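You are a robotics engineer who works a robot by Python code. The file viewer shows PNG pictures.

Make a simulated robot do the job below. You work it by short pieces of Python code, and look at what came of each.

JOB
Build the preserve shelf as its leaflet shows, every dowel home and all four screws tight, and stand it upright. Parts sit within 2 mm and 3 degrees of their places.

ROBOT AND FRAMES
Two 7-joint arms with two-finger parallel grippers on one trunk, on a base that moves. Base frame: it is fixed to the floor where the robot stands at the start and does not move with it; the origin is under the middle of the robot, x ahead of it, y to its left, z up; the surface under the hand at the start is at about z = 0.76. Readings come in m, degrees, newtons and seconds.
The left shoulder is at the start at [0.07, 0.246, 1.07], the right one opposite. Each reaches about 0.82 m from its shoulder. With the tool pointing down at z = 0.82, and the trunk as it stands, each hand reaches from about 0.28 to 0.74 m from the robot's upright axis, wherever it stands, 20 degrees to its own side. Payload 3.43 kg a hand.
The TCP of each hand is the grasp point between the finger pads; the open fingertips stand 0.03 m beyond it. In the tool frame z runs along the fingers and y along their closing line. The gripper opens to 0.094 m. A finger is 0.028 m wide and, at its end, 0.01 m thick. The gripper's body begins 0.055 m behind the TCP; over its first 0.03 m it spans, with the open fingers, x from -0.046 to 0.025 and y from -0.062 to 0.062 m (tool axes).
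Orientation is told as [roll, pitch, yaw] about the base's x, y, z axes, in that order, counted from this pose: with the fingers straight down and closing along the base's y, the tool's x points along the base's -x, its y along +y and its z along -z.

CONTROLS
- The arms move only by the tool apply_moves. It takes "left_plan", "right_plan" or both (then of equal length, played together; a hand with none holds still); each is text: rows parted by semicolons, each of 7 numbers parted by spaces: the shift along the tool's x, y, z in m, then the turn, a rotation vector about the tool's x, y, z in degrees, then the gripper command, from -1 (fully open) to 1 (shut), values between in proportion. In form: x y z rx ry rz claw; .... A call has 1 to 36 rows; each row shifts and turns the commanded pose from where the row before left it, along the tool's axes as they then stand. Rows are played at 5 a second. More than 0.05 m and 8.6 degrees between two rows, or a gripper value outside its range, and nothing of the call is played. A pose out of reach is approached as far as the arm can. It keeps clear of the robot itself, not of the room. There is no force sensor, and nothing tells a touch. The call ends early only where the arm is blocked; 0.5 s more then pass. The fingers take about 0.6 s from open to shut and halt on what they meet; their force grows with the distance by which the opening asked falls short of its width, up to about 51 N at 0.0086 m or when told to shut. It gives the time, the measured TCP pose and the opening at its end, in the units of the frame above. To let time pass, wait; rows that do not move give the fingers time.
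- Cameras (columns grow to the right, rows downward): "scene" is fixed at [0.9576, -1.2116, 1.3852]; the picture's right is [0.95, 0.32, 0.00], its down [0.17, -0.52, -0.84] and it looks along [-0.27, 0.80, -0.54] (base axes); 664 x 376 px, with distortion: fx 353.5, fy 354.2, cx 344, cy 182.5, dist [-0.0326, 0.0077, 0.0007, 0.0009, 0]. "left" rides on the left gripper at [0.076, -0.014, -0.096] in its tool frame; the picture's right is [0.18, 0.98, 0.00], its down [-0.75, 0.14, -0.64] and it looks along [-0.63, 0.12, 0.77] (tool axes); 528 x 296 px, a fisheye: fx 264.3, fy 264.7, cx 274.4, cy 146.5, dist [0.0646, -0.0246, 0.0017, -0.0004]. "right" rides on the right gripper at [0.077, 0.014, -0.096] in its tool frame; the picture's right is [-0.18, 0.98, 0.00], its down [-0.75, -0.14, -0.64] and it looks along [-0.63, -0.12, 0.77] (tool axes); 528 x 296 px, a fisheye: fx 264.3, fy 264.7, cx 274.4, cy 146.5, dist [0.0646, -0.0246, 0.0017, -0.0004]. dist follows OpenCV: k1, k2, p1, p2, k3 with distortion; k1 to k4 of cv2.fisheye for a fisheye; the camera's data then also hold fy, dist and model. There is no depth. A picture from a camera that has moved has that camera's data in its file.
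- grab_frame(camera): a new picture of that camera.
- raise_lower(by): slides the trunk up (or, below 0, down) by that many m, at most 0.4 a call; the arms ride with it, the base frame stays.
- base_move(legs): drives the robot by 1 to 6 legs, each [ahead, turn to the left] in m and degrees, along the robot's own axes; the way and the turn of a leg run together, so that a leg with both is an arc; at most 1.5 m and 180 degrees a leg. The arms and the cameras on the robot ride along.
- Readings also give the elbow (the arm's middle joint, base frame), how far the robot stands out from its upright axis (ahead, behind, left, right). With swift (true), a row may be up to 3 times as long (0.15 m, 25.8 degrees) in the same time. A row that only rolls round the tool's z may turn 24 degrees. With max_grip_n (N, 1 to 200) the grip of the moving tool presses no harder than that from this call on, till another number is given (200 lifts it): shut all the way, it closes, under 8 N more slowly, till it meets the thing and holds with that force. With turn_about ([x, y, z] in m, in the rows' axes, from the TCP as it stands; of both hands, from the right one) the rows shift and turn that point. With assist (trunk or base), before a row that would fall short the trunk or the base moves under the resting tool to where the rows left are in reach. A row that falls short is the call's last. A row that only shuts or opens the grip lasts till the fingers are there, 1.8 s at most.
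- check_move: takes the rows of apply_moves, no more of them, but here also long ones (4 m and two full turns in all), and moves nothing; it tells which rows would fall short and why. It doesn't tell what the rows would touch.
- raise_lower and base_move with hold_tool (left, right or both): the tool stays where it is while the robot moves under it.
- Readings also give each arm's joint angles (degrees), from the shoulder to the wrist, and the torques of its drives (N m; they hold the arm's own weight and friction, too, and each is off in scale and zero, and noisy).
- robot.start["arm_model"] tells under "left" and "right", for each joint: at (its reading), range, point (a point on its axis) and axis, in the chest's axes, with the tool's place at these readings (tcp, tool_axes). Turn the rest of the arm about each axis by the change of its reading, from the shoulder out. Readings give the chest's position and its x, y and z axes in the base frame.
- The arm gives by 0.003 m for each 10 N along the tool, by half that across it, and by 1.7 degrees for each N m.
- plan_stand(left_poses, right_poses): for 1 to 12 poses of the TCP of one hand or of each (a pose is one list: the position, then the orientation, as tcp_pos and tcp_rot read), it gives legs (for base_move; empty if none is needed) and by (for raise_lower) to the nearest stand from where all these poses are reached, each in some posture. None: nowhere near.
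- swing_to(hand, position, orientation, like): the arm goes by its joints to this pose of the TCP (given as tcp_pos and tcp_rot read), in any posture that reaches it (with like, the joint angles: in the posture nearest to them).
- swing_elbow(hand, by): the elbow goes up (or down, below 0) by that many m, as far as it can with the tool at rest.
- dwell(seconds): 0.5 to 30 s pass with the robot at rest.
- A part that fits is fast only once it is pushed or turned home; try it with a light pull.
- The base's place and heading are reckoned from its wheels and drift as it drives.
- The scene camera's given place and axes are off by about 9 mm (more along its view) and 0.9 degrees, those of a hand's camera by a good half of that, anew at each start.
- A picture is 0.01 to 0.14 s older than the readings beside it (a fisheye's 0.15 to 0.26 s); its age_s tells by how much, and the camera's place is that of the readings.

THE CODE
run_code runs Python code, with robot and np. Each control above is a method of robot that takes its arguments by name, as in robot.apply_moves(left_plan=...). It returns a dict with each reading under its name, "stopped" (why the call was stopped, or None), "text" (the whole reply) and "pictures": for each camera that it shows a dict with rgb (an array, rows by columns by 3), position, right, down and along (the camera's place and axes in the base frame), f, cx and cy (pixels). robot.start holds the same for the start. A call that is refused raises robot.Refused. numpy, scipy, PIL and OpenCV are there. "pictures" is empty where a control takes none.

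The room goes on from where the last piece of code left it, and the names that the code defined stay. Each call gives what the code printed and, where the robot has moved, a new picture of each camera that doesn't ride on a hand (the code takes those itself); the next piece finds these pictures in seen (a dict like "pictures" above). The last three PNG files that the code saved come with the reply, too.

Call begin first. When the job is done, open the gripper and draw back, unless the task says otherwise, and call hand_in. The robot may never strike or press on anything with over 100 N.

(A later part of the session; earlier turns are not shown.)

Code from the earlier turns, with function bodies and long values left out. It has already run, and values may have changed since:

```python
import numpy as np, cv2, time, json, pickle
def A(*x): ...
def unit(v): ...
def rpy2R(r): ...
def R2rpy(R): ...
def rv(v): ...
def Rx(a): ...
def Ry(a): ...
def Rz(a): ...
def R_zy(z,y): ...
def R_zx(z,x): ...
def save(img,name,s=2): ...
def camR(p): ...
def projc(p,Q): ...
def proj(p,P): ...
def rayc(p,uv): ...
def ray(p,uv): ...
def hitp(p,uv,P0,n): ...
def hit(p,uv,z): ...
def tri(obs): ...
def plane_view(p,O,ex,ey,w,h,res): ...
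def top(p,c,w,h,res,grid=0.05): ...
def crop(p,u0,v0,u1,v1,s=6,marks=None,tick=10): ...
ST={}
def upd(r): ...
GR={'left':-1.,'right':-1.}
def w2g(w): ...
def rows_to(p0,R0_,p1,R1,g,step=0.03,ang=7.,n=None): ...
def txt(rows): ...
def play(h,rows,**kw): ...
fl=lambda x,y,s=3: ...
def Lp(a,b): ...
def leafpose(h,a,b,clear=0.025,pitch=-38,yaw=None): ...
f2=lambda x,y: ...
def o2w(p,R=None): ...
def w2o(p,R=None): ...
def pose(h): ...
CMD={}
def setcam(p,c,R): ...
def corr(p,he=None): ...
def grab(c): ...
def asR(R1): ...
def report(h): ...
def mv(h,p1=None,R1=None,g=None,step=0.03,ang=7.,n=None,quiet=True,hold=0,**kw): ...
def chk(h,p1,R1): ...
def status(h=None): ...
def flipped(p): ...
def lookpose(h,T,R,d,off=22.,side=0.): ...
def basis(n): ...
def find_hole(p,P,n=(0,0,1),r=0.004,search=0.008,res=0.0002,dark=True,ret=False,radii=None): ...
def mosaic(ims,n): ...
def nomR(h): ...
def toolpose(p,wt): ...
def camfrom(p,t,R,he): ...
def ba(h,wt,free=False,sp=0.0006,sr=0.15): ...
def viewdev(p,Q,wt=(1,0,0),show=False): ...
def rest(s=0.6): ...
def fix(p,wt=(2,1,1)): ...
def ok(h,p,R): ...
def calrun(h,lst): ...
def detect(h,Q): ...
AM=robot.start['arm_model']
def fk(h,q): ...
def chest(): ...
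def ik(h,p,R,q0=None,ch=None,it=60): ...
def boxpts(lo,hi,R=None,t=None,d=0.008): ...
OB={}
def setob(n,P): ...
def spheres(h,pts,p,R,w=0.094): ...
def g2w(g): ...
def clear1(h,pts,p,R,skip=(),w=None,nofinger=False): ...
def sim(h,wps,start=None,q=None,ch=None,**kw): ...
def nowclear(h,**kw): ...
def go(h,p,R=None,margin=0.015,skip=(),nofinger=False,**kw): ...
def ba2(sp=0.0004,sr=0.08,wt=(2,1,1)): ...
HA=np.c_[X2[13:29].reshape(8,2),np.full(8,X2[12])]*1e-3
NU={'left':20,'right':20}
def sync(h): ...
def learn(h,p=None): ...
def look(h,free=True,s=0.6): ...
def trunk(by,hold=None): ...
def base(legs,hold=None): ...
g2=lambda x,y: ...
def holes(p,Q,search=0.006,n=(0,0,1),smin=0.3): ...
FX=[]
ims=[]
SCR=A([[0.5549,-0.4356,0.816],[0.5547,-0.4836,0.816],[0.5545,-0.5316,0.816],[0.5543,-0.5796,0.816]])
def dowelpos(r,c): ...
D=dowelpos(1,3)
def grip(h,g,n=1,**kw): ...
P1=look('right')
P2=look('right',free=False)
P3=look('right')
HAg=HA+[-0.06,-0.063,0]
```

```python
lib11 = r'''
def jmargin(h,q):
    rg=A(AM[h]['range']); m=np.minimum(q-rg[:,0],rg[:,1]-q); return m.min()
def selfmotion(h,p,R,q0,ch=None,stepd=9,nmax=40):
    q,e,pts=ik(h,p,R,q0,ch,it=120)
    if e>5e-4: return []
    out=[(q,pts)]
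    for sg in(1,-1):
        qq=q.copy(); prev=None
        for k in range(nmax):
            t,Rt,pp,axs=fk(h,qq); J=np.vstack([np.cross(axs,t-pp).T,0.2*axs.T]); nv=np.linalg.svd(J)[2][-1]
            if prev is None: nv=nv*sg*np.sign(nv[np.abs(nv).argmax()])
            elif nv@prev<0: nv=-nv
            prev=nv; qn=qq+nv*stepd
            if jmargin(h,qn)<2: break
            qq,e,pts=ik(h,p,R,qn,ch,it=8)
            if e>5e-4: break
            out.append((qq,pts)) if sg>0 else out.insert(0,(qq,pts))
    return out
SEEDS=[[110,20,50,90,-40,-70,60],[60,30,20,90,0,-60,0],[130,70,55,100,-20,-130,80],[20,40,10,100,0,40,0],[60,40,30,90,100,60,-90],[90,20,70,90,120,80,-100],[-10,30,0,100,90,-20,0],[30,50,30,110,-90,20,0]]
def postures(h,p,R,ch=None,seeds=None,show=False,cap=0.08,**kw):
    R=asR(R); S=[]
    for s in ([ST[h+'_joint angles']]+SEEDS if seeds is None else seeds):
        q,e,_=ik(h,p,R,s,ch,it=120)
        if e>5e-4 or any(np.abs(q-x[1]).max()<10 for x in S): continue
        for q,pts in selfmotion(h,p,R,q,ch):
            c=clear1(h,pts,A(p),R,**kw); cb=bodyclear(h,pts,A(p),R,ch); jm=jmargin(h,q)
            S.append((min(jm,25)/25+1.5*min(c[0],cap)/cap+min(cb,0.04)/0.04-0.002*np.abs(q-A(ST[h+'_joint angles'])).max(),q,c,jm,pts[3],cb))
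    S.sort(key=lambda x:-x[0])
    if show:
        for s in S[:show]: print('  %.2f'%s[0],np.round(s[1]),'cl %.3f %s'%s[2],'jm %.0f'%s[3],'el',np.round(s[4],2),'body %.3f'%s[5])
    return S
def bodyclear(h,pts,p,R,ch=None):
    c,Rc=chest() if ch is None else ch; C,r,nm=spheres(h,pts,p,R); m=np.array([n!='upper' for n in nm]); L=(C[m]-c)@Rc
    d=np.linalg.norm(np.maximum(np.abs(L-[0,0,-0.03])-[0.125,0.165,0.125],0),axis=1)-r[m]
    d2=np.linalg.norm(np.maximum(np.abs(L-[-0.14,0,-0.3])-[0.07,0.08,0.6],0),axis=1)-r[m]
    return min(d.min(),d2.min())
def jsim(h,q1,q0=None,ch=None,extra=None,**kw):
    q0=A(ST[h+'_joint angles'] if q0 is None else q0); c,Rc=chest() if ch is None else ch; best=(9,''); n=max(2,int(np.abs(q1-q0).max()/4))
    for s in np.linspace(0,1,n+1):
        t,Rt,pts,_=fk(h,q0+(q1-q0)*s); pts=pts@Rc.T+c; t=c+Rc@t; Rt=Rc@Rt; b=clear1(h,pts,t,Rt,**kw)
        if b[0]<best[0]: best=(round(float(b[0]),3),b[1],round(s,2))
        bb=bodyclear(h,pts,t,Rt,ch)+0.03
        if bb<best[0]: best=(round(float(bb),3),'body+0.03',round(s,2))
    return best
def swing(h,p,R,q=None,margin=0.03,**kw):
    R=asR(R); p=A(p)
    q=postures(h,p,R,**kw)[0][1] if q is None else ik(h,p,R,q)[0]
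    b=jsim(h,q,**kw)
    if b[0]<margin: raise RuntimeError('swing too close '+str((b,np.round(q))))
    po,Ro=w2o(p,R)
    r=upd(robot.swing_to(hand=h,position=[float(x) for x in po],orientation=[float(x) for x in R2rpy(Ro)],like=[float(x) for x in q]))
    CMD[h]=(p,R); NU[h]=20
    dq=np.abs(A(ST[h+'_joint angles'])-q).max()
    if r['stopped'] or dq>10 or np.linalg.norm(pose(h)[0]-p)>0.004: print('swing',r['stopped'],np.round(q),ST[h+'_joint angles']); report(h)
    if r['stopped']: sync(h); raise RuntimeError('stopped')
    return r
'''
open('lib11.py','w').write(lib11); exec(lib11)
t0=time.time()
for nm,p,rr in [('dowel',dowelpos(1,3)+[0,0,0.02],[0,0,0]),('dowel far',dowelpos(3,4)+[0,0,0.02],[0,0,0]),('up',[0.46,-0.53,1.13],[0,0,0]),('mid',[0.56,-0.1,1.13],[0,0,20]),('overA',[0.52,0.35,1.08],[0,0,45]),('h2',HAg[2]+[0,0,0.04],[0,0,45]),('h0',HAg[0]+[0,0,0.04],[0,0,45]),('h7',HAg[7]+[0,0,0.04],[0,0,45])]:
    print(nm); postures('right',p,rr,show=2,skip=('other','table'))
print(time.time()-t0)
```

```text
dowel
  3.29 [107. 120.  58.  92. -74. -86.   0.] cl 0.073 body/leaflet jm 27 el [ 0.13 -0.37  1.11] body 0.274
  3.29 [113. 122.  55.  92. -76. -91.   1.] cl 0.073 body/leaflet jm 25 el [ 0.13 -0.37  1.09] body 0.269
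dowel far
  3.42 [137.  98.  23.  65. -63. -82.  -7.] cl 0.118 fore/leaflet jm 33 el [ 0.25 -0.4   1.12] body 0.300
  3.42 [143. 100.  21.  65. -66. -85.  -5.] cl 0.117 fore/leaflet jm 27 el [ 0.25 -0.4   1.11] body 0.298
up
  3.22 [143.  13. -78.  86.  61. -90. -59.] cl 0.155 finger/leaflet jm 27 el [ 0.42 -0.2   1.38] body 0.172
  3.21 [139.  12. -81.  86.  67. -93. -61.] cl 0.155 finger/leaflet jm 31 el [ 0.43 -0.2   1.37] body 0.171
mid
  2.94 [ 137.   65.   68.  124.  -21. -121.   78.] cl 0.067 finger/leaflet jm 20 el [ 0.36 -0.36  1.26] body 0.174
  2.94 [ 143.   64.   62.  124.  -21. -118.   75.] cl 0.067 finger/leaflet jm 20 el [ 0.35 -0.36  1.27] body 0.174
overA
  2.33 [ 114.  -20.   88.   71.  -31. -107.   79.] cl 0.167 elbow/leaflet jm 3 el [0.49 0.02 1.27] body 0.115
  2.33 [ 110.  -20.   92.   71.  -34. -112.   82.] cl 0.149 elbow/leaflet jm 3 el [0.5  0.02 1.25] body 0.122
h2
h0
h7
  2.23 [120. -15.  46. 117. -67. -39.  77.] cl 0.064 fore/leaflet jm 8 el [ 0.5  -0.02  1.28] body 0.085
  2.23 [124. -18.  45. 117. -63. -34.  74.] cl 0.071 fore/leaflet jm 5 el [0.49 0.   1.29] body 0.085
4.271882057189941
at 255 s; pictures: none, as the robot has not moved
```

```python
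c,Rc=chest()
T=[('d14',dowelpos(1,4)+[0,0,0.02],[0,0,-30]),('d34',dowelpos(3,4)+[0,0,0.02],[0,0,-30]),('d32',dowelpos(3,2)+[0,0,0.02],[0,0,0]),('s4',SCR[3]+[0,0,0.02],[0,0,0]),('key',[0.81,-0.293,0.91],[0,0,0]),('mid',[0.62,-0.2,1.13],[0,0,20]),('h2',HAg[2]+[0,0,0.04],[0,0,60]),('h0',HAg[0]+[0,0,0.04],[0,0,60]),('h7',HAg[7]+[0,0,0.04],[0,0,60]),('top',[0.55,0.42,1.15],[0,0,60]),('scr',[0.55,0.40,1.27],[0,0,60])]
for hd,z in[(25,1.16),(35,1.16),(35,1.23)]:
    ch=(A(c[0],c[1],z),Rz(hd)); print('heading',hd,z)
    for nm,p,rr in T:
        S=postures('right',p,rr,ch=ch,seeds=SEEDS[:3],skip=('other','table','tkey'))
        S=[s for s in S if s[1][2]>0]
        print(' ',nm,*([np.round(S[0][1]),'cl %.3f %s'%S[0][2],'jm %.0f'%S[0][3]] if S else ['none']))
```

```text
heading 25 1.16
  d14 [ 165.  146.  111.   69. -128. -133.   -3.] cl 0.035 elbow/leaflet jm 1
  d34 [ 74. 122.  57.  61. -37. -65.  -2.] cl 0.097 fore/leaflet jm 25
  d32 [ 31. 124.  72.  91. -21. -38. -39.] cl 0.032 body/leaflet jm 23
  s4 [ 91. 121.  63.  56. -52. -80. -20.] cl 0.079 fore/leaflet jm 26
  key [ 139.   97.   38.   78.  -62. -103.   41.] cl 0.020 cam/driver jm 31
  mid [  82.  121.  124.  124.  -14. -143.   69.] cl 0.099 finger/leaflet jm 20
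  h2 [ 93. -12.  61.  80. -61. -72.  74.] cl 0.083 upper/leaflet jm 11
  h0 [ 94.  -9.  58.  72. -55. -71.  60.] cl 0.080 upper/leaflet jm 14
  h7 [124.   1.  35. 136. -93. -34.  97.] cl 0.069 cam/leaflet jm 8
  top [ 115.   -2.   90.   70.  -24. -121.   79.] cl 0.145 upper/leaflet jm 21
  scr [ 127.   -5.   92.   55.   -3. -141.   86.] cl 0.163 upper/leaflet jm 18
heading 35 1.16
  d14 [ 61. 122.  19.  57.  23. -56. -45.] cl 0.108 fore/leaflet jm 25
  d34 [ 70. 123.  36.  50.  -7. -62. -21.] cl 0.070 fore/leaflet jm 24
  d32 [ 28. 122.  54.  85.  17. -39. -69.] cl 0.018 fore/leaflet jm 25
  s4 [ 75. 121.  45.  46. -18. -70. -40.] cl 0.059 fore/leaflet jm 26
  key [ 107.  112.   71.   82.  -63. -104.   38.] cl 0.020 cam/driver jm 35
  mid [  91.  138.  120.  126.   -8. -152.   71.] cl 0.099 finger/leaflet jm 9
  h2 [ 94.   1.  61.  91. -66. -72.  83.] cl 0.082 upper/leaflet jm 24
  h0 [ 96.   6.  58.  85. -61. -70.  69.] cl 0.081 upper/leaflet jm 29
  h7 [ 117.   18.   33.  143. -102.  -48.  109.] cl 0.067 fore/leaflet jm 1
  top [ 115.   13.   89.   83.  -25. -121.   88.] cl 0.127 upper/leaflet jm 36
  scr [ 130.   10.   87.   70.   -2. -136.   90.] cl 0.141 upper/leaflet jm 28
heading 35 1.23
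  d14 [ 86. 121.   2.  45.  17. -55. -43.] cl 0.114 fore/leaflet jm 26
  d34 [ 99. 122.  21.  36. -19. -64. -19.] cl 0.069 fore/leaflet jm 25
  d32 [ 61. 122.  38.  77. -15. -36. -50.] cl 0.028 fore/leaflet jm 25
  s4 [102. 118.  22.  31. -20. -70. -44.] cl 0.054 fore/leaflet jm 29
  key [ 131.  117.   49.   78.  -75. -101.   35.] cl 0.020 cam/driver jm 30
  mid [ 109.  140.  101.  132.  -18. -157.   74.] cl 0.099 finger/leaflet jm 7
  h2 [ 73.   4.  71.  83. -83. -82.  83.] cl 0.082 upper/leaflet jm 27
  h0 [ 75.   9.  70.  77. -78. -78.  70.] cl 0.088 upper/leaflet jm 32
  h7 [ 103.   15.   29.  133. -115.  -48.  116.] cl 0.069 cam/leaflet jm 11
  top [ 105.   15.   91.   89.  -37. -117.   89.] cl 0.175 upper/leaflet jm 38
  scr [ 121.   15.   90.   82.  -16. -128.   90.] cl 0.192 upper/leaflet jm 36
at 255 s; pictures: none, as the robot has not moved
```

```python
lib12 = r'''
def basesim(legs,skip=()):
    c,Rc=chest(); best=(9,''); L={h:fk(h,ST[h+'_joint angles']) for h in('left','right')}
    for k,(a,t) in enumerate(legs):
        n=max(1,int(np.ceil(max(abs(a)/0.02,abs(t)/3))))
        for i in range(n):
            Rc=Rz(t/n/2)@Rc; c=c+Rc[:,0]*a/n; Rc=Rz(t/n/2)@Rc
            for h,(tt,Rt,pts,_) in L.items():
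                b=clear1(h,pts@Rc.T+c,c+Rc@tt,Rc@Rt,skip=tuple(skip)+('other',))
                if b[0]<best[0]: best=(round(float(b[0]),3),h,b[1],k,round(i/n,2))
            G=boxpts([-0.125,-0.18,-0.16],[0.125,0.18,0.1],Rc,c,d=0.04)
            for nm,T in OB.items():
                if nm in skip: continue
                d=T.query(G)[0].min()
                if d<best[0]: best=(round(float(d),3),'chest',nm,k,round(i/n,2))
            for leg in([0.395,0.50],[0.395,-0.755]):
                d=np.linalg.norm(c[:2]-leg)-0.31-0.035+0.04
                if d<best[0]: best=(round(float(d),3),'base+0.04','leg',k,round(i/n,2))
    return best,c,round(float(np.degrees(np.arctan2(Rc[1,0],Rc[0,0]))),1)
def resync(h):
    p,R=pose(h); swing(h,p,R,q=A(ST[h+'_joint angles']),margin=-1)
'''
open('lib12.py','w').write(lib12); exec(lib12)
go('right',[0.43,-0.54,0.98],[0,0,0])
swing('right',[0.50,-0.50,1.12],[0,0,0],q=[135,90,62,80,-40,-140,55]); status()
print(basesim([[0,25]]))
```

```text
left [0.5499 0.501  1.0796] [ 0.1  0.1 -0.3] w 0.0942 q [133.6, 90.6, 66.3, 126.4, -28.0, -135.0, 87.9] el [0.2763 0.6756 1.1715]
right [ 0.5009 -0.5007  1.1202] [0.3 0.1 0.1] w 0.0063 q [104.0, 101.6, 102.9, 88.7, -23.8, -159.1, 55.2] el [ 0.2161 -0.3967  1.1615]
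chest [0.1809 0.1375 1.1626] base [0.1973, 0.1104, -8.6]
((0.085, 'right', 'finger/leaflet', 0, 0.22), array([0.1809, 0.1375, 1.1626]), 24.7)
at 258 s; pictures: scene
```

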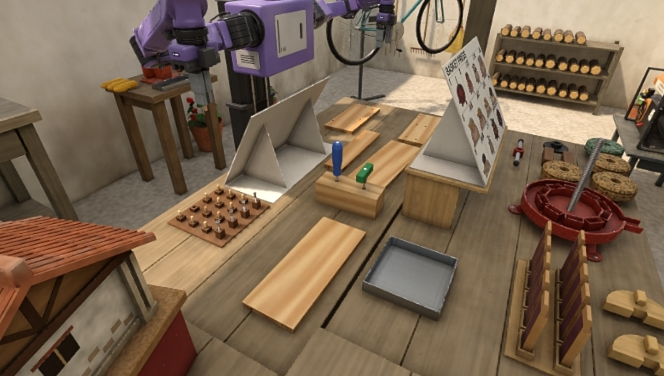

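```python
base([[0,25]]); status()
for nm,p,rr in [('mid',[0.70,-0.15,1.13],[0,0,30]),('mid2',[0.65,0.15,1.10],[0,0,45]),('overA',[0.52,0.38,1.0],[0,0,60]),('h2',HAg[2]+[0,0,0.04],[0,0,60])]:
    print(nm); S=postures('right',p,rr,seeds=SEEDS[:3],show=1,skip=('other','table'))
    print([ (np.round(s[1]),np.round(s[4],2)) for s in sorted(S,key=lambda s:s[4][2])[::max(1,len(S)//3)]])
```

```text
chest [0.1811 0.1378 1.1626] heading 24.2
left [0.3661 0.6208 1.0793] [ 0.1  0.1 24.2] w 0.0942 q [133.6, 90.6, 66.2, 126.4, -28.0, -134.9, 87.8] el [0.0477 0.6664 1.1722]
right [ 0.7367 -0.3093  1.1203] [ 0.3  0.1 24.8] w 0.0063 q [104.0, 101.7, 103.1, 88.7, -23.7, -159.2, 55.3] el [ 0.4356 -0.334   1.1617]
chest [0.1811 0.1378 1.1626] base [0.1978, 0.1089, 15.8]
mid
  3.08 [  77.   99.  128.  112.  -18. -148.   71.] cl 0.102 elbow/leaflet jm 16 el [ 0.45 -0.33  1.19] body 0.301
[(array([ 120.,   97.,   89.,  112.,   -8., -163.,   85.]), array([ 0.46, -0.32,  1.16])), (array([  90.,   98.,  117.,  112.,  -15., -152.,   75.]), array([ 0.45, -0.33,  1.18])), (array([  59.,  102.,  144.,  112.,  -21., -140.,   64.]), array([ 0.44, -0.33,  1.21])), (array([165.,  -8., -48., 112.,  40., -76., -39.]), array([ 0.42, -0.  ,  1.44]))]
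mid2
  3.40 [ 111.   53.   88.  114.  -30. -122.   83.] cl 0.118 upper/leaflet jm 30 el [ 0.6  -0.18  1.23] body 0.209
[(array([  79.,   47.,  124.,  114.,  -17., -159.,  115.]), array([ 0.62, -0.15,  1.14])), (array([ 106.,   53.,   93.,  114.,  -30., -125.,   86.]), array([ 0.61, -0.18,  1.22])), (array([141.,  46.,  55., 114., -28., -99.,  64.]), array([ 0.56, -0.17,  1.32])), (array([164.,  22.,  25., 114.,  -9., -75.,  35.]), array([ 0.48, -0.11,  1.42]))]
overA
  3.31 [  96.    7.   89.   93.  -50. -108.   86.] cl 0.092 upper/leaflet jm 30 el [0.61 0.06 1.19] body 0.179
[(array([  65.,   -1.,  117.,   93.,  -48., -157.,  114.]), array([0.58, 0.08, 1.05])), (array([  91.,    7.,   93.,   93.,  -51., -114.,   89.]), array([0.61, 0.06, 1.17])), (array([122.,   0.,  64.,  93., -34., -79.,  65.]), array([0.56, 0.07, 1.31])), (array([146., -17.,  43.,  93.,   2., -60.,  34.]), array([0.46, 0.11, 1.38]))]
h2
  2.68 [ 93. -13.  61.  79. -61. -72.  73.] cl 0.083 upper/leaflet jm 10 el [0.56 0.14 1.16] body 0.152
[(array([  25.,  -19.,  128.,   79., -117., -139.,   75.]), array([0.42, 0.1 , 0.93])), (array([  52.,   -6.,  101.,   79.,  -91., -118.,   83.]), array([0.53, 0.09, 0.99])), (array([ 80.,  -8.,  74.,  79., -72., -87.,  79.]), array([0.57, 0.12, 1.1 ])), (array([104., -20.,  50.,  79., -47., -59.,  65.]), array([0.53, 0.16, 1.21]))]
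at 261 s; pictures: scene
```

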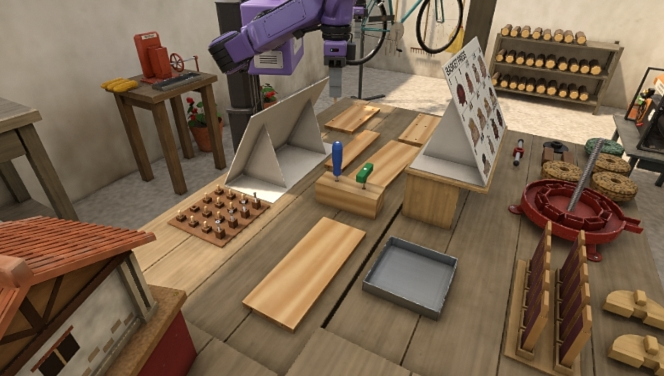

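```python
swing('right',[0.65,0.15,1.10],[0,0,45],q=[111,53,88,114,-30,-122,83])
swing('right',[0.52,0.38,1.0],[0,0,60],q=[108,4,77,93,-42,-94,75])
go('right',HAg[2]+[0,0,0.11],[0,0,60]); P=look('right'); status('right')
hh=holes(P,HAg,0.012); print({j:np.round((v-HAg[j])*1000,1) for j,v in hh.items()})
save(flipped(P),'a.png',2)
for rr in ([0,-30,-90],[0,-30,-60],[0,-25,-30],[0,-40,-30]):
    p,R=lookpose('left',HAg[2]+[0,0,0.01],rr,0.27,20); print(rr,p); postures('left',p,R,seeds=[ST['left_joint angles']],show=1)
```

```text
right [0.4704 0.4207 0.8858] [-0.2  0.  59.8] w 0.0063 q [95.9, -7.9, 71.1, 84.8, -57.7, -84.3, 79.1] el [0.5754 0.119  1.1787]
chest [0.1797 0.139  1.1607] base [0.1978, 0.1089, 15.8]
{0: array([ 3.1, -4.2,  0. ]), 1: array([ 3.1, -3.8,  0. ]), 2: array([ 3. , -3.5,  0. ]), 3: array([ 1.8, -4.2,  0. ])}
[0, -30, -90] [0.4682 0.5126 0.9156]
  2.03 [ 53.  68. 119. 112. -46. -97. -46.] cl 0.016 body/other body jm 28 el [0.14 0.68 1.09] body 0.249
[0, -30, -60] [0.4229 0.4989 0.9156]
  1.44 [ 30.  87. 135. 132. -61. -69. -28.] cl 0.011 body/other body jm 12 el [0.06 0.67 1.14] body 0.192
[0, -25, -30] [0.4005 0.4585 0.9231]
[0, -40, -30] [0.3722 0.4749 0.8978]
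at 268 s; pictures: scene, a.png
```

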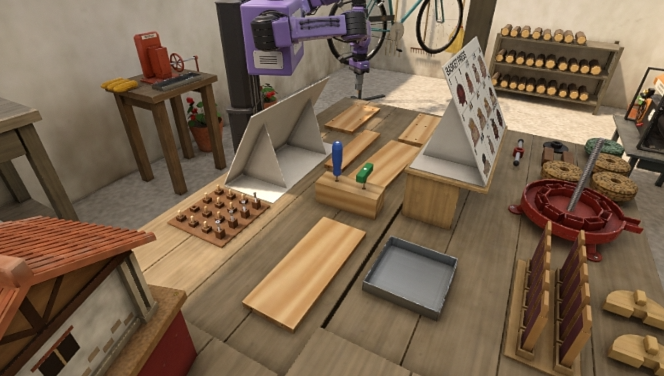

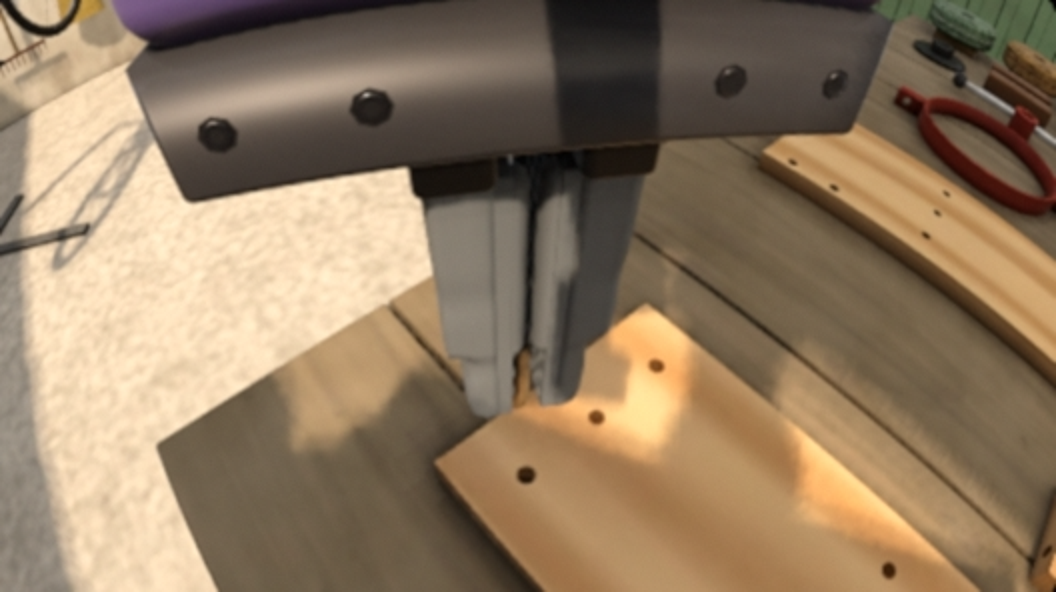

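```python
def rigid2(Qm,meas):
    js=list(meas); a=Qm[js,:2]; b=np.array([meas[j][:2] for j in js]); a0=a.mean(0); b0=b.mean(0)
    th=np.arctan2(np.sum(np.cross(np.c_[a-a0,np.zeros(len(a))],np.c_[b-b0,np.zeros(len(a))])[:,2]),np.sum((a-a0)*(b-b0))) if len(js)>1 else 0
    R=Rz(np.degrees(th))[:2,:2]; out=Qm.copy(); out[:,:2]=(Qm[:,:2]-a0)@R.T+b0; return out
HAn=rigid2(HAg,hh)
p,R=lookpose('left',HAn[2]+[0,0,0.005],[0,-38,-90],0.27,24); print(p)
swing('left',[0.45,0.66,1.0],[0,-20,-70],q=[80,75,110,115,-40,-110,-30],margin=0.02)
go('left',p,R,margin=0.015)
mv('right',HAn[2]+[0,0,0.09]); P=look('right'); hh=holes(P,HAn,0.004); print({j:np.round((v-HAn[j])*1000,1) for j,v in hh.items()})
Ht=hh[2]
DL=0.049
go('right',Ht+[0,0,DL+0.004],margin=0.01,step=0.015); PR=look('right'); PL=look('left')
def sideview(p,T,w=0.04,h=0.05,res=0.00008):
    d=A(T)-p['position']; d=unit(d); ex=unit(np.cross(d,[0,0,1])); ey=np.cross(d,ex)
    im=plane_view(p,T,ex,ey,w,h,res).copy(); ny,nx=im.shape[:2]
    def f(P):
        Q=hitp(p,proj(p,np.atleast_2d(P)),T,d)-T; return np.c_[Q@ex/res+(nx-1)/2,Q@ey/res+(ny-1)/2]
    return im,f
def draw(im,f,P,col=(0,255,0),closed=True):
    cv2.polylines(im,[np.round(f(P)*16).astype(np.int32)],closed,col,1,cv2.LINE_AA,4)
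def circ(C,r,n=(0,0,1)):
    a,b=basis(n); th=np.linspace(0,2*np.pi,40)[:,None]; return A(C)+r*(a*np.cos(th)+b*np.sin(th))
im,f=sideview(PL,Ht+[0,0,0.01]); im2=im.copy(); t,R=PR['tool']
draw(im2,f,circ(Ht,0.004)); 
for z in(DL,0.032): draw(im2,f,circ(t+R@A(0,0,z),0.004),(0,255,255))
save(np.hstack([im,im2]),'a.png',1); save(flipped(PL),'b.png',1.5)
```

```text
[0.4746 0.5159 0.9121]
swing None [  75.   81.  109.  103.  -38. -107.  -37.] [95.8, 81.3, 87.7, 103.2, -36.1, -105.0, -39.0]
left at [0.45   0.6601 0.9991] [  0.1 -20.2 -69.8] err mm [-0.   0.1 -0.9] deg [-0.2 -0.2  0.2] w 0.0942
{0: array([-0.4,  0.2,  0. ]), 1: array([-0.2,  0.3,  0. ]), 2: array([-0.2,  0.3,  0. ]), 3: array([-0.4,  0.9,  0. ])}
at 276 s; pictures: scene, a.png, b.png
```

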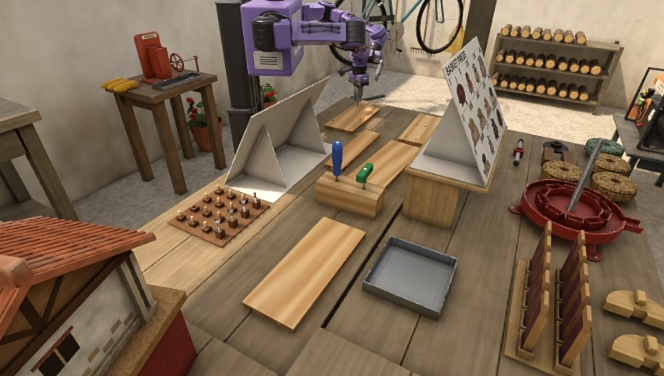

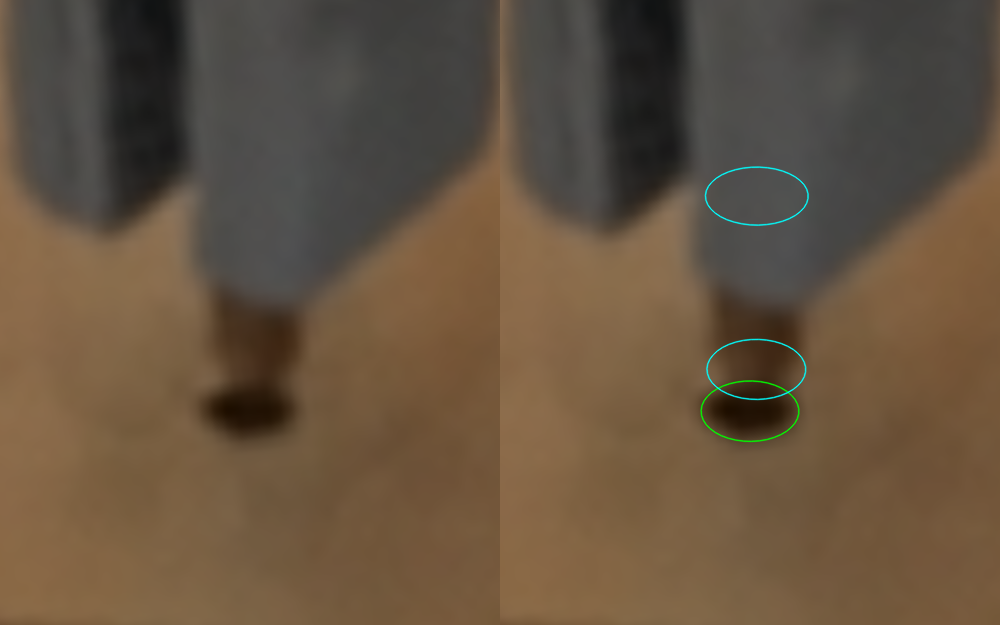

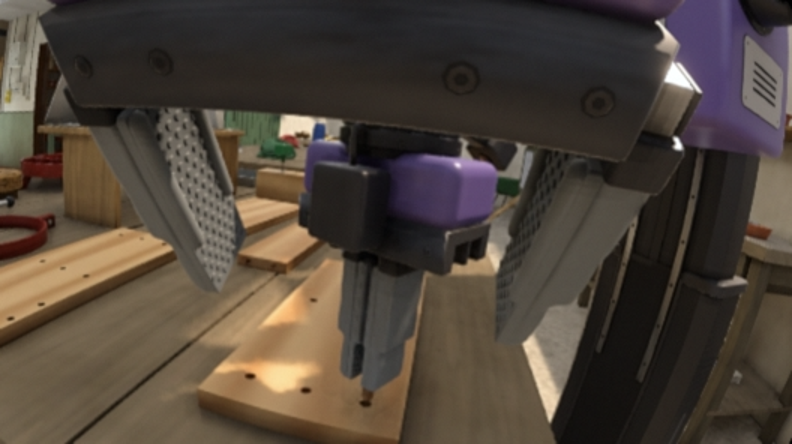

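```python
def force(h,tau0):
    "force on the tool (N) from the change of the joint torques"
    c,Rc=chest(); t,Rt,pts,axs=fk(h,ST[h+'_joint angles']); J=np.vstack([np.cross(axs,t-pts).T,axs.T]); dt=A(ST[h+'_joint torques'])-tau0
    F=-np.linalg.lstsq(J[:3].T,dt,rcond=None)[0]; return Rc@F
def steps(h,p0,dirn,ds,lim=0.003,show=True):
    tau0=A(ST[h+'_joint torques']); dirn=A(dirn)
    for d in ds:
        play(h,rows_to(*CMD[h],p0+dirn*d,CMD[h][1],GR[h],0.004)); CMD[h]=(p0+dirn*d,CMD[h][1])
        e=pose(h)[0]-CMD[h][0]
        if show: print('%.1f'%(d*1e3),'z %.4f'%pose(h)[0][2],'err',np.round(e*1e3,1),'F',np.round(force(h,tau0)),'w',ST[h+'_width'],ST['stopped'] or '')
        if -e@dirn>lim or ST['stopped']: return d,-e@dirn
    return d,-e@dirn
p0=Ht+[0.0005,0,DL]; mv('right',p0+[0,0,0.002])
print(steps('right',p0,[0,0,-1],np.arange(0,0.0161,0.001),0.004))
PL=look('left'); im,f=sideview(PL,Ht+[0,0,0.01]); draw(im,f,circ(Ht,0.004)); save(im,'a.png',1)
```

```text
0.0 z 0.8254 err [ 0.5 -0.2  0.2] F [ 1. -2.  1.] w 0.0063 
1.0 z 0.8227 err [ 1.1  0.5 -1.5] F [ 1. -2.  2.] w 0.0063 
2.0 z 0.8208 err [ 0.1  0.  -2.4] F [ 1. -2.  0.] w 0.0063 
3.0 z 0.8207 err [ 0.1  0.  -1.5] F [ 1.  1. -2.] w 0.0063 
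4.0 z 0.8222 err [ 0.3 -0.1  1. ] F [ 1. -2.  4.] w 0.0063 
5.0 z 0.8219 err [ 0.3 -0.1  1.7] F [ 1. -1.  3.] w 0.0063 
6.0 z 0.8211 err [ 0.4 -0.9  1.9] F [ 2. -1.  4.] w 0.0063 
7.0 z 0.8207 err [ 0.4 -0.9  2.5] F [ 2. -2.  6.] w 0.0063 
8.0 z 0.8205 err [0.4 0.4 3.3] F [ 2. -2.  7.] w 0.0063 
9.0 z 0.8189 err [-0.1 -1.2  2.7] F [ 1. -3. 10.] w 0.0063 
10.0 z 0.8188 err [-0.1 -1.2  3.6] F [ 2. -3. 11.] w 0.0063 
11.0 z 0.8185 err [-0.1 -1.2  4.3] F [ 3. -2. 10.] w 0.0063 
(np.float64(0.011), np.float64(0.004338087818999581))
at 283 s; pictures: scene, a.png
```

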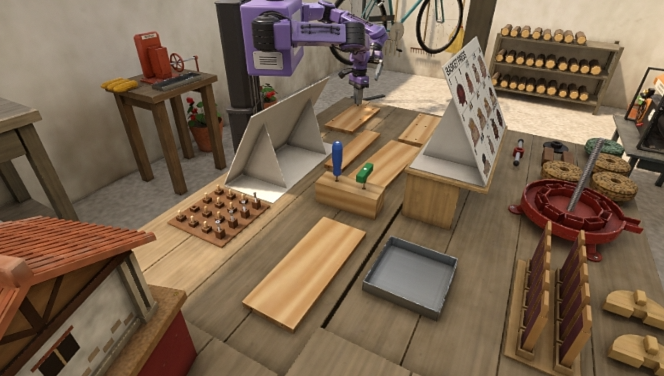

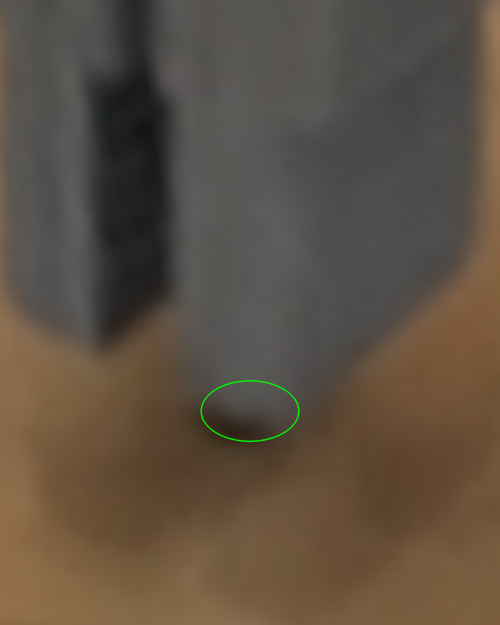

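```python
print(steps('right',p0,[0,0,-1],np.arange(0.012,0.0271,0.0015),0.012))
```

```text
12.0 z 0.8173 err [-0.1 -0.5  4.1] F [0. 1. 1.] w 0.0063 
13.5 z 0.8175 err [ 0.5 -0.3  5.8] F [-1.  1.  3.] w 0.0063 
15.0 z 0.8154 err [0.5 1.  5.2] F [ 1. -1.  6.] w 0.0063 
16.5 z 0.8152 err [0.5 1.  6.5] F [ 1. -2.  8.] w 0.0063 
18.0 z 0.8151 err [0.1 0.2 7.9] F [ 1. -2. 10.] w 0.0063 
19.5 z 0.8129 err [-0.3  0.   7.2] F [ 0. -3. 13.] w 0.0063 
21.0 z 0.8128 err [-0.3  0.   8.6] F [ 0. -2. 12.] w 0.0063 
22.5 z 0.8130 err [-0.8 -0.2 10.3] F [ 0. -3. 18.] w 0.0063 
24.0 z 0.8129 err [-0.8 -0.2 11.7] F [ 1. -3. 19.] w 0.0063 
25.5 z 0.8126 err [-0.1  1.2 12.9] F [ 0. -1. 20.] w 0.0063 
(np.float64(0.025499999999999995), np.float64(0.012938087818999522))
at 287 s; pictures: scene
```

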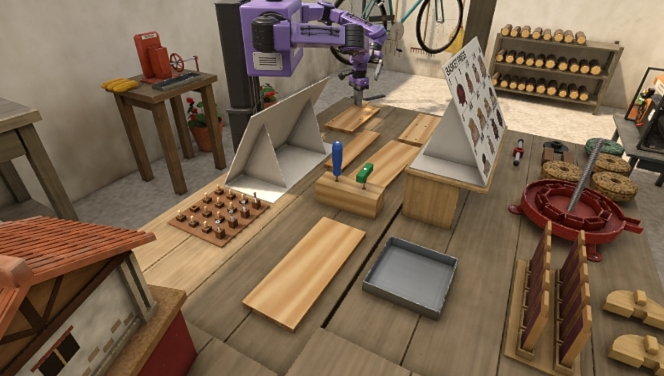

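```python
mv('right',p0+[0,0,-0.0125],step=0.005); grip('right',w2g(0.024),2); mv('right',Ht+[0,0,0.062],step=0.015); PR=look('right'); PL=look('left')
im,f=sideview(PL,Ht+[0,0,0.01]); draw(im,f,circ(Ht,0.004)); draw(im,f,circ(Ht+[0,0,0.018],0.004))
im2,f=sideview(PR,Ht+[0,0,0.01]); draw(im2,f,circ(Ht,0.004)); draw(im2,f,circ(Ht+[0,0,0.018],0.004))
print(grip('right',1,2))
Rr=CMD['right'][1]
print(steps('right',Ht+[0,0,0.048]+Rr@A(0,0.004,0),[0,0,-1],[-0.004,-0.001,0.001,0.003,0.006,0.009,0.012,0.015],0.016))
mv('right',Ht+[0,0,0.048]+Rr@A(0,0.004,0),step=0.006); mv('right',Ht+[0,0,0.07]); PL=look('left')
im3,f=sideview(PL,Ht+[0,0,0.01]); draw(im3,f,circ(Ht,0.004)); draw(im3,f,circ(Ht+[0,0,0.018],0.004))
save(np.hstack([im,im2,im3]),'a.png',1)
```

```text
0.0005
-4.0 z 0.8296 err [1.3 0.2 1.4] F [-0. -2.  2.] w 0.0005 
-1.0 z 0.8264 err [ 0.5 -0.6  1.2] F [ 0. -1.  1.] w 0.0005 
1.0 z 0.8261 err [ 0.5 -0.7  2.9] F [ 0. -2.  7.] w 0.0005 
3.0 z 0.8260 err [ 0.5 -0.7  4.8] F [-0.  2.  9.] w 0.0005 
6.0 z 0.8259 err [ 0.5 -0.8  7.7] F [ 0. -1. 18.] w 0.0005 
9.0 z 0.8259 err [ 0.4 -0.8 10.7] F [ 0. -1. 23.] w 0.0005 
12.0 z 0.8259 err [ 0.4 -0.8 13.7] F [ 0. -2. 31.] w 0.0005 
15.0 z 0.8259 err [ 0.3 -0.8 16.7] F [ 1. -3. 39.] w 0.0005 
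(0.015, np.float64(0.016742627865052317))
at 299 s; pictures: scene, a.png
```

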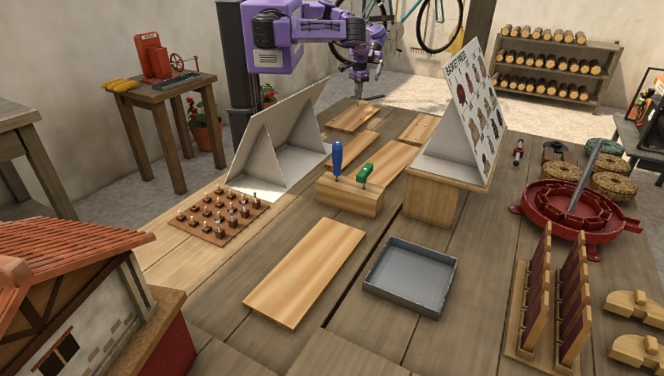

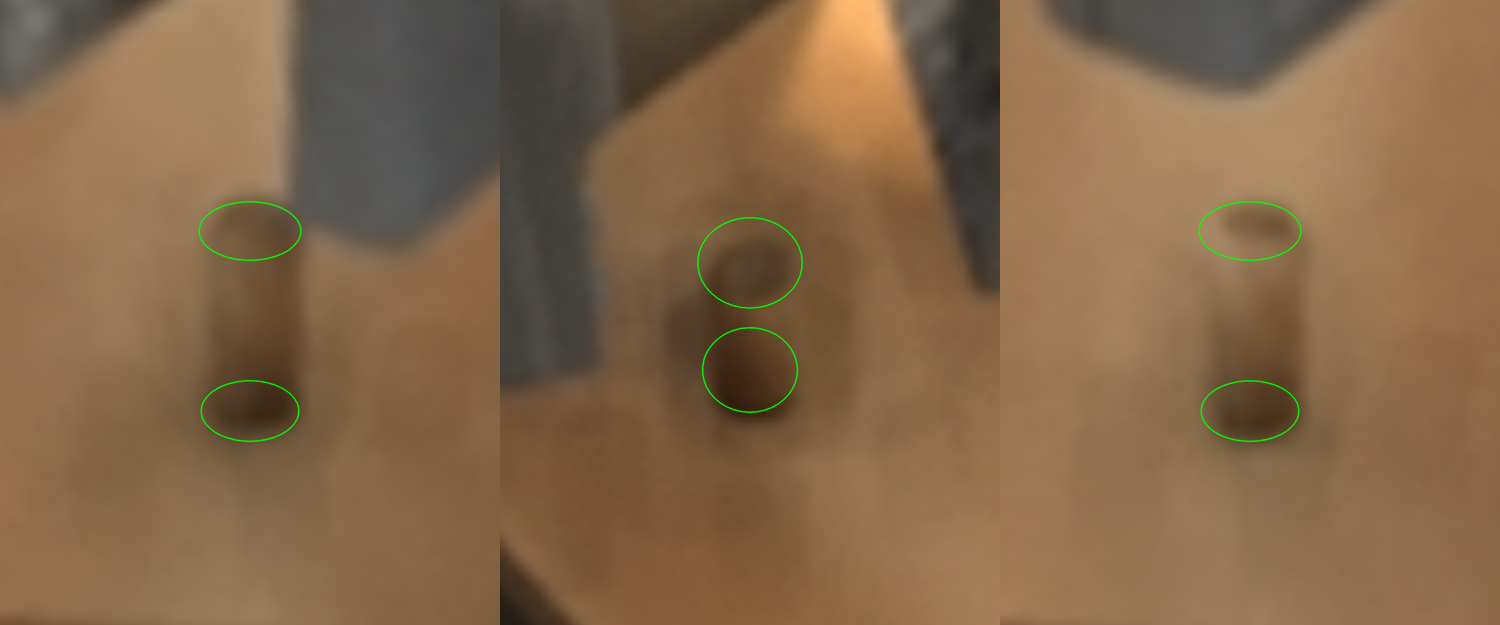

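```python
USED={(1,3)}
def manifold(h,p,rr,q0,k=4,**kw):
    R=asR(rr); L=selfmotion(h,A(p),R,A(q0))
    for q,pts in L[::max(1,len(L)//k)]: print('   ',np.round(q),'jm %.0f'%jmargin(h,q),'cl %.3f %s'%clear1(h,pts,A(p),R,**kw),'el',np.round(pts[3],2))
for nm,p,rr,q0 in [('M1',[0.72,-0.28,1.09],[0,0,10],[104,102,103,89,-24,-150,55]),('M0',[0.60,-0.52,1.09],[0,0,-20],[100,115,90,60,-30,-140,30]),('Fup',[0.50,-0.56,0.95],[0,0,-20],[74,122,57,70,-37,-90,0]),('d14',dowelpos(1,4)+[0,0,0.02],[0,0,0],[61,122,30,65,0,-56,-45]),('d12',dowelpos(1,2)+[0,0,0.02],[0,0,0],[40,122,30,85,0,-46,-45]),('d34',dowelpos(3,4)+[0,0,0.02],[0,0,0],[74,122,57,61,-37,-65,-30])]:
    print(nm); manifold('right',p,rr,q0,skip=('other','table'))
```

```text
M1
    [ 11. 142. 138.  99. -15. -81.   9.] jm 5 cl 0.090 finger/driver el [ 0.4  -0.24  1.38]
    [  34.  125.  138.   99.  -31. -101.   31.] jm 9 cl 0.090 finger/driver el [ 0.39 -0.31  1.3 ]
    [  63.  112.  126.   99.  -36. -123.   48.] jm 21 cl 0.090 finger/driver el [ 0.39 -0.34  1.22]
    [  95.  107.  104.   99.  -34. -141.   61.] jm 23 cl 0.090 finger/driver el [ 0.41 -0.34  1.17]
    [ 125.  106.   82.   99.  -26. -159.   76.] jm 5 cl 0.076 elbow/leaflet el [ 0.42 -0.33  1.13]
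M0
    [ -60.  138.   77.   72.  102. -109.  -37.] jm 6 cl 0.129 finger/leaflet el [ 0.58 -0.18  1.27]
    [-22. 142.  89.  72.  49. -85. -29.] jm 5 cl 0.129 finger/leaflet el [ 0.5  -0.21  1.36]
    [ 17. 138. 103.  72.  -2. -86.  -2.] jm 9 cl 0.129 finger/leaflet el [ 0.39 -0.27  1.36]
    [  62.  128.  111.   72.  -35. -115.   29.] jm 19 cl 0.129 finger/leaflet el [ 0.32 -0.33  1.25]
    [ 107.  119.  107.   72.  -40. -158.   60.] jm 6 cl 0.129 finger/leaflet el [ 0.35 -0.35  1.14]
Fup
    [-59. 124.  88.  77.  92. -85. -60.] jm 7 cl 0.102 body/leaflet el [ 0.56 -0.24  1.24]
    [ -8. 127.  80.  77.  37. -63. -47.] jm 20 cl 0.102 body/leaflet el [ 0.46 -0.28  1.32]
    [ 39. 133.  79.  77. -19. -68. -14.] jm 14 cl 0.102 body/leaflet el [ 0.33 -0.32  1.3 ]
    [  91.  138.   86.   77.  -57. -105.   15.] jm 9 cl 0.102 body/leaflet el [ 0.25 -0.33  1.16]
    [ 144.  138.   96.   77.  -74. -158.   37.] jm 6 cl 0.082 fore/leaflet el [ 0.33 -0.3   1.01]
d14
    [102. 145.  68.  68. -69. -86. -25.] jm 2 cl 0.121 body/leaflet el [ 0.23 -0.32  1.11]
    [ 69. 130.  52.  68. -33. -58. -43.] jm 17 cl 0.121 body/leaflet el [ 0.29 -0.34  1.21]
    [ 39. 116.  48.  68.  12. -48. -70.] jm 31 cl 0.121 body/leaflet el [ 0.38 -0.34  1.24]
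    [  0. 106.  62.  68.  52. -54. -88.] jm 41 cl 0.096 fore/leaflet el [ 0.45 -0.32  1.22]
    [-47. 103.  92.  68.  78. -63. -94.] jm 19 cl 0.064 fore/leaflet el [ 0.49 -0.31  1.19]
d12
    [ 67. 144.  58.  97. -57. -52. -23.] jm 3 cl 0.026 body/leaflet el [ 0.23 -0.32  1.24]
    [ 37. 130.  59.  97. -18. -32. -53.] jm 17 cl 0.026 body/leaflet el [ 0.34 -0.32  1.29]
    [ 11. 122.  67.  97.  26. -31. -87.] jm 25 cl 0.026 body/leaflet el [ 0.42 -0.31  1.29]
    [ -25.  118.   84.   97.   67.  -42. -108.] jm 29 cl 0.026 body/leaflet el [ 0.49 -0.29  1.27]
d34
    [ 167.  140.   95.   60. -125. -126.  -23.] jm 3 cl 0.006 fore/leaflet el [ 0.39 -0.27  0.97]
    [113. 133.  67.  60. -73. -92. -17.] jm 14 cl 0.091 fore/leaflet el [ 0.29 -0.33  1.09]
    [ 59. 115.  56.  60. -20. -58. -41.] jm 32 cl 0.092 fore/leaflet el [ 0.37 -0.34  1.2 ]
    [ -3. 105.  79.  60.  33. -55. -67.] jm 42 cl 0.064 fore/leaflet el [ 0.46 -0.32  1.21]
at 299 s; pictures: none, as the robot has not moved
```

```python
def simq(h,wps,q=None,start=None,**kw):
    for p,rr in wps:
        b,e,q=sim(h,[(p,rr)],start=start,q=q,**kw); start=(A(p),asR(rr)); q=ik(h,p,rr,q)[0]; print(np.round(p,3),b,e,np.round(q),'el',np.round(ik(h,p,rr,q)[2][3],2))
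OUT=[([0.53,0.36,1.0],[0,0,60]),([0.66,0.12,1.08],[0,0,45]),([0.72,-0.28,1.09],[0,0,10]),([0.60,-0.52,1.08],[0,0,0]),([0.48,-0.57,0.93],[0,0,0])]
simq('right',OUT+[(dowelpos(1,4)+[0,0,0.02],[0,0,0])]+OUT[::-1]+[(HAn[0]+[0,0,0.03],[0,0,60])],skip=('other','table'))
```

```text
[0.53 0.36 1.  ] (0.085, 'upper/leaflet', 0, 0.14) 0.0 [108.  10.  77.  97. -45. -94.  76.] el [0.61 0.04 1.25]
[0.66 0.12 1.08] (0.129, 'upper/leaflet', 0, 0.08) 0.0 [ 123.   58.   71.  117.  -34. -111.   72.] el [ 0.58 -0.21  1.25]
[ 0.72 -0.28  1.09] (0.064, 'elbow/leaflet', 0, 0.65) 0.0 [ 129.  106.   79.   99.  -24. -163.   79.] el [ 0.43 -0.33  1.13]
[ 0.6  -0.52  1.08] (0.082, 'elbow/leaflet', 0, 0.09) 0.0001 [ 114.  119.  103.   72.  -40. -163.   43.] el [ 0.35 -0.35  1.12]
[ 0.48 -0.57  0.93] (0.067, 'fore/leaflet', 0, 1.0) 0.0001 [ 154.  139.  100.   75.  -86. -161.    9.] el [ 0.35 -0.29  0.99]
[ 0.41  -0.579  0.816] (0.039, 'elbow/leaflet', 0, 1.0) 0.0001 [ 166.  146.  110.   68. -129. -132.  -33.] el [ 0.36 -0.25  0.95]
[ 0.48 -0.57  0.93] (0.026, 'elbow/leaflet', 0, 0.83) 0.0001 [ 156.  138.  100.   75.  -87. -163.    9.] el [ 0.35 -0.29  0.99]
[ 0.6  -0.52  1.08] (0.076, 'fore/leaflet', 0, 0.12) 0.0001 [ 112.  120.  104.   72.  -42. -160.   41.] el [ 0.35 -0.35  1.13]
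[ 0.72 -0.28  1.09] (0.089, 'finger/driver', 0, 0.82) 0.0 [ 102.  106.   99.   99.  -33. -145.   64.] el [ 0.41 -0.34  1.16]
[0.66 0.12 1.08] (0.077, 'elbow/leaflet', 0, 0.65) 0.0 [  99.   59.   98.  117.  -33. -127.   84.] el [ 0.59 -0.2   1.2 ]
[0.53 0.36 1.  ] (0.077, 'upper/leaflet', 0, 1.0) 0.0 [  90.   11.   94.   97.  -51. -115.   89.] el [0.62 0.04 1.17]
[0.554 0.416 0.806] (-0.01, 'upper/leaflet', 0, 1.0) 0.0 [ 68.  -2.  88.  70. -81. -98.  68.] el [0.57 0.09 1.06]
at 299 s; pictures: none, as the robot has not moved
```

```python
lib13 = r'''
def q_elbow(h,p,R,q,z,ch=None):
    L=selfmotion(h,A(p),asR(R),q,ch,stepd=4,nmax=45); i0=int(np.argmin([np.abs(x[0]-q).max() for x in L])); zs=[x[1][3][2] for x in L]; i=i0
    for d in(1,-1):
        j=i0
        while 0<=j+d<len(L) and abs(zs[j+d]-z)<abs(zs[j]-z): j+=d
        if abs(zs[j]-z)<abs(zs[i]-z): i=j
    return L[i][0]
def elbowz(h):
    c,Rc=chest(); return (c+Rc@fk(h,ST[h+'_joint angles'])[2][3])[2]
def elbow_to(h,z,tol=0.015):
    d=z-elbowz(h)
    if abs(d)>tol:
        r=upd(robot.swing_elbow(hand=h,by=float(d)))
        if r['stopped']: print('elbow',r['stopped'])
def simq(h,wps,q=None,start=None,show=True,ch=None,**kw):
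    best=(9,''); em=0; jm=99
    for w in wps:
        p,rr=w[:2]
        b,e,q=sim(h,[(p,rr)],start=start,q=q,ch=ch,**kw); start=(A(p),asR(rr)); q=ik(h,p,rr,q,ch)[0]; q1=q; jm=min(jm,jmargin(h,q))
        if len(w)>2 and w[2] and e<5e-4: q=q_elbow(h,p,rr,q,w[2],ch)
        if show: print(np.round(p,3),b,e,np.round(q1),np.round(q) if q is not q1 else '','el',np.round(ik(h,p,rr,q,ch)[2][3],2))
        if b[0]<best[0]: best=b
        em=max(em,e)
    return best,em,jm
def route(h,wps,margin=0.02,step=0.04,ang=8,**kw):
    for w in wps:
        go(h,w[0],w[1],margin=margin,step=step,ang=ang,**kw)
        if len(w)>2 and w[2]: elbow_to(h,w[2])
'''
open('lib13.py','w').write(lib13); exec(lib13)
WA=([0.53,0.36,1.0],[0,0,60],1.29); WM2=([0.66,0.12,1.08],[0,0,45],1.32); WM1=([0.72,-0.28,1.09],[0,0,10],1.26); WM0=([0.60,-0.52,1.08],[0,0,0],1.30); WF=([0.48,-0.57,0.93],[0,0,0],1.29)
OUT=[WA,WM2,WM1,WM0,WF]
simq('right',OUT+[(dowelpos(1,4)+[0,0,0.02],[0,0,0])]+OUT[::-1]+[(HAn[0]+[0,0,0.03],[0,0,60])],skip=('other','table'))
```

```text
[0.53 0.36 1.  ] (0.085, 'upper/leaflet', 0, 0.14) 0.0 [108.  10.  77.  97. -45. -94.  76.] [118.   7.  68.  97. -39. -83.  69.] el [0.59 0.04 1.29]
[0.66 0.12 1.08] (0.134, 'cam/leaflet', 0, 0.83) 0.0 [ 137.   54.   56.  117.  -33. -101.   64.] [145.  50.  46. 117. -31. -95.  58.] el [ 0.55 -0.19  1.32]
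[ 0.72 -0.28  1.09] (0.038, 'elbow/leaflet', 0, 0.59) 0.0 [ 129.  106.   79.   99.  -24. -163.   79.] [  48.  117.  134.   99.  -34. -112.   40.] el [ 0.39 -0.33  1.26]
[ 0.6  -0.52  1.08] (0.089, 'finger/driver', 0, 0.18) 0.0 [  63.  128.  109.   72.  -36. -113.    9.] [ 42. 133. 108.  72. -24. -98.  -4.] el [ 0.34 -0.31  1.3 ]
[ 0.48 -0.57  0.93] (0.094, 'body/leaflet', 0, 0.5) 0.0 [ 62. 135.  76.  75. -38. -77. -24.] [ 40. 131.  74.  75. -17. -65. -39.] el [ 0.33 -0.32  1.29]
[ 0.41  -0.579  0.816] (0.113, 'body/leaflet', 0, 0.17) 0.0 [ 59. 125.  49.  68. -18. -52. -52.]  el [ 0.32 -0.34  1.23]
[ 0.48 -0.57  0.93] (0.111, 'body/leaflet', 0, 1.0) 0.0 [ 40. 131.  74.  75. -16. -65. -39.] [ 40. 131.  74.  75. -16. -65. -39.] el [ 0.34 -0.32  1.29]
[ 0.6  -0.52  1.08] (0.094, 'body/leaflet', 0, 0.5) 0.0 [ 22. 137. 103.  72.  -7. -86. -19.] [ 44. 132. 108.  72. -26. -99.  -3.] el [ 0.33 -0.32  1.3 ]
[ 0.72 -0.28  1.09] (0.089, 'finger/driver', 0, 0.82) 0.0 [ 25. 131. 139.  99. -27. -93.  24.] [  46.  118.  135.   99.  -34. -112.   39.] el [ 0.39 -0.33  1.26]
[0.66 0.12 1.08] (0.032, 'elbow/leaflet', 0, 0.76) 0.0 [  72.   53.  128.  117.  -22. -155.  107.] [146.  50.  45. 117. -31. -94.  58.] el [ 0.55 -0.19  1.32]
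[0.53 0.36 1.  ] (0.134, 'cam/leaflet', 0, 0.17) 0.0 [124.   4.  62.  97. -34. -76.  63.] [117.   7.  69.  97. -40. -84.  70.] el [0.59 0.04 1.29]
[0.554 0.416 0.806] (0.074, 'upper/leaflet', 0, 1.0) 0.0 [ 91.  -9.  58.  70. -57. -71.  59.]  el [0.57 0.12 1.15]
at 299 s; pictures: none, as the robot has not moved
```

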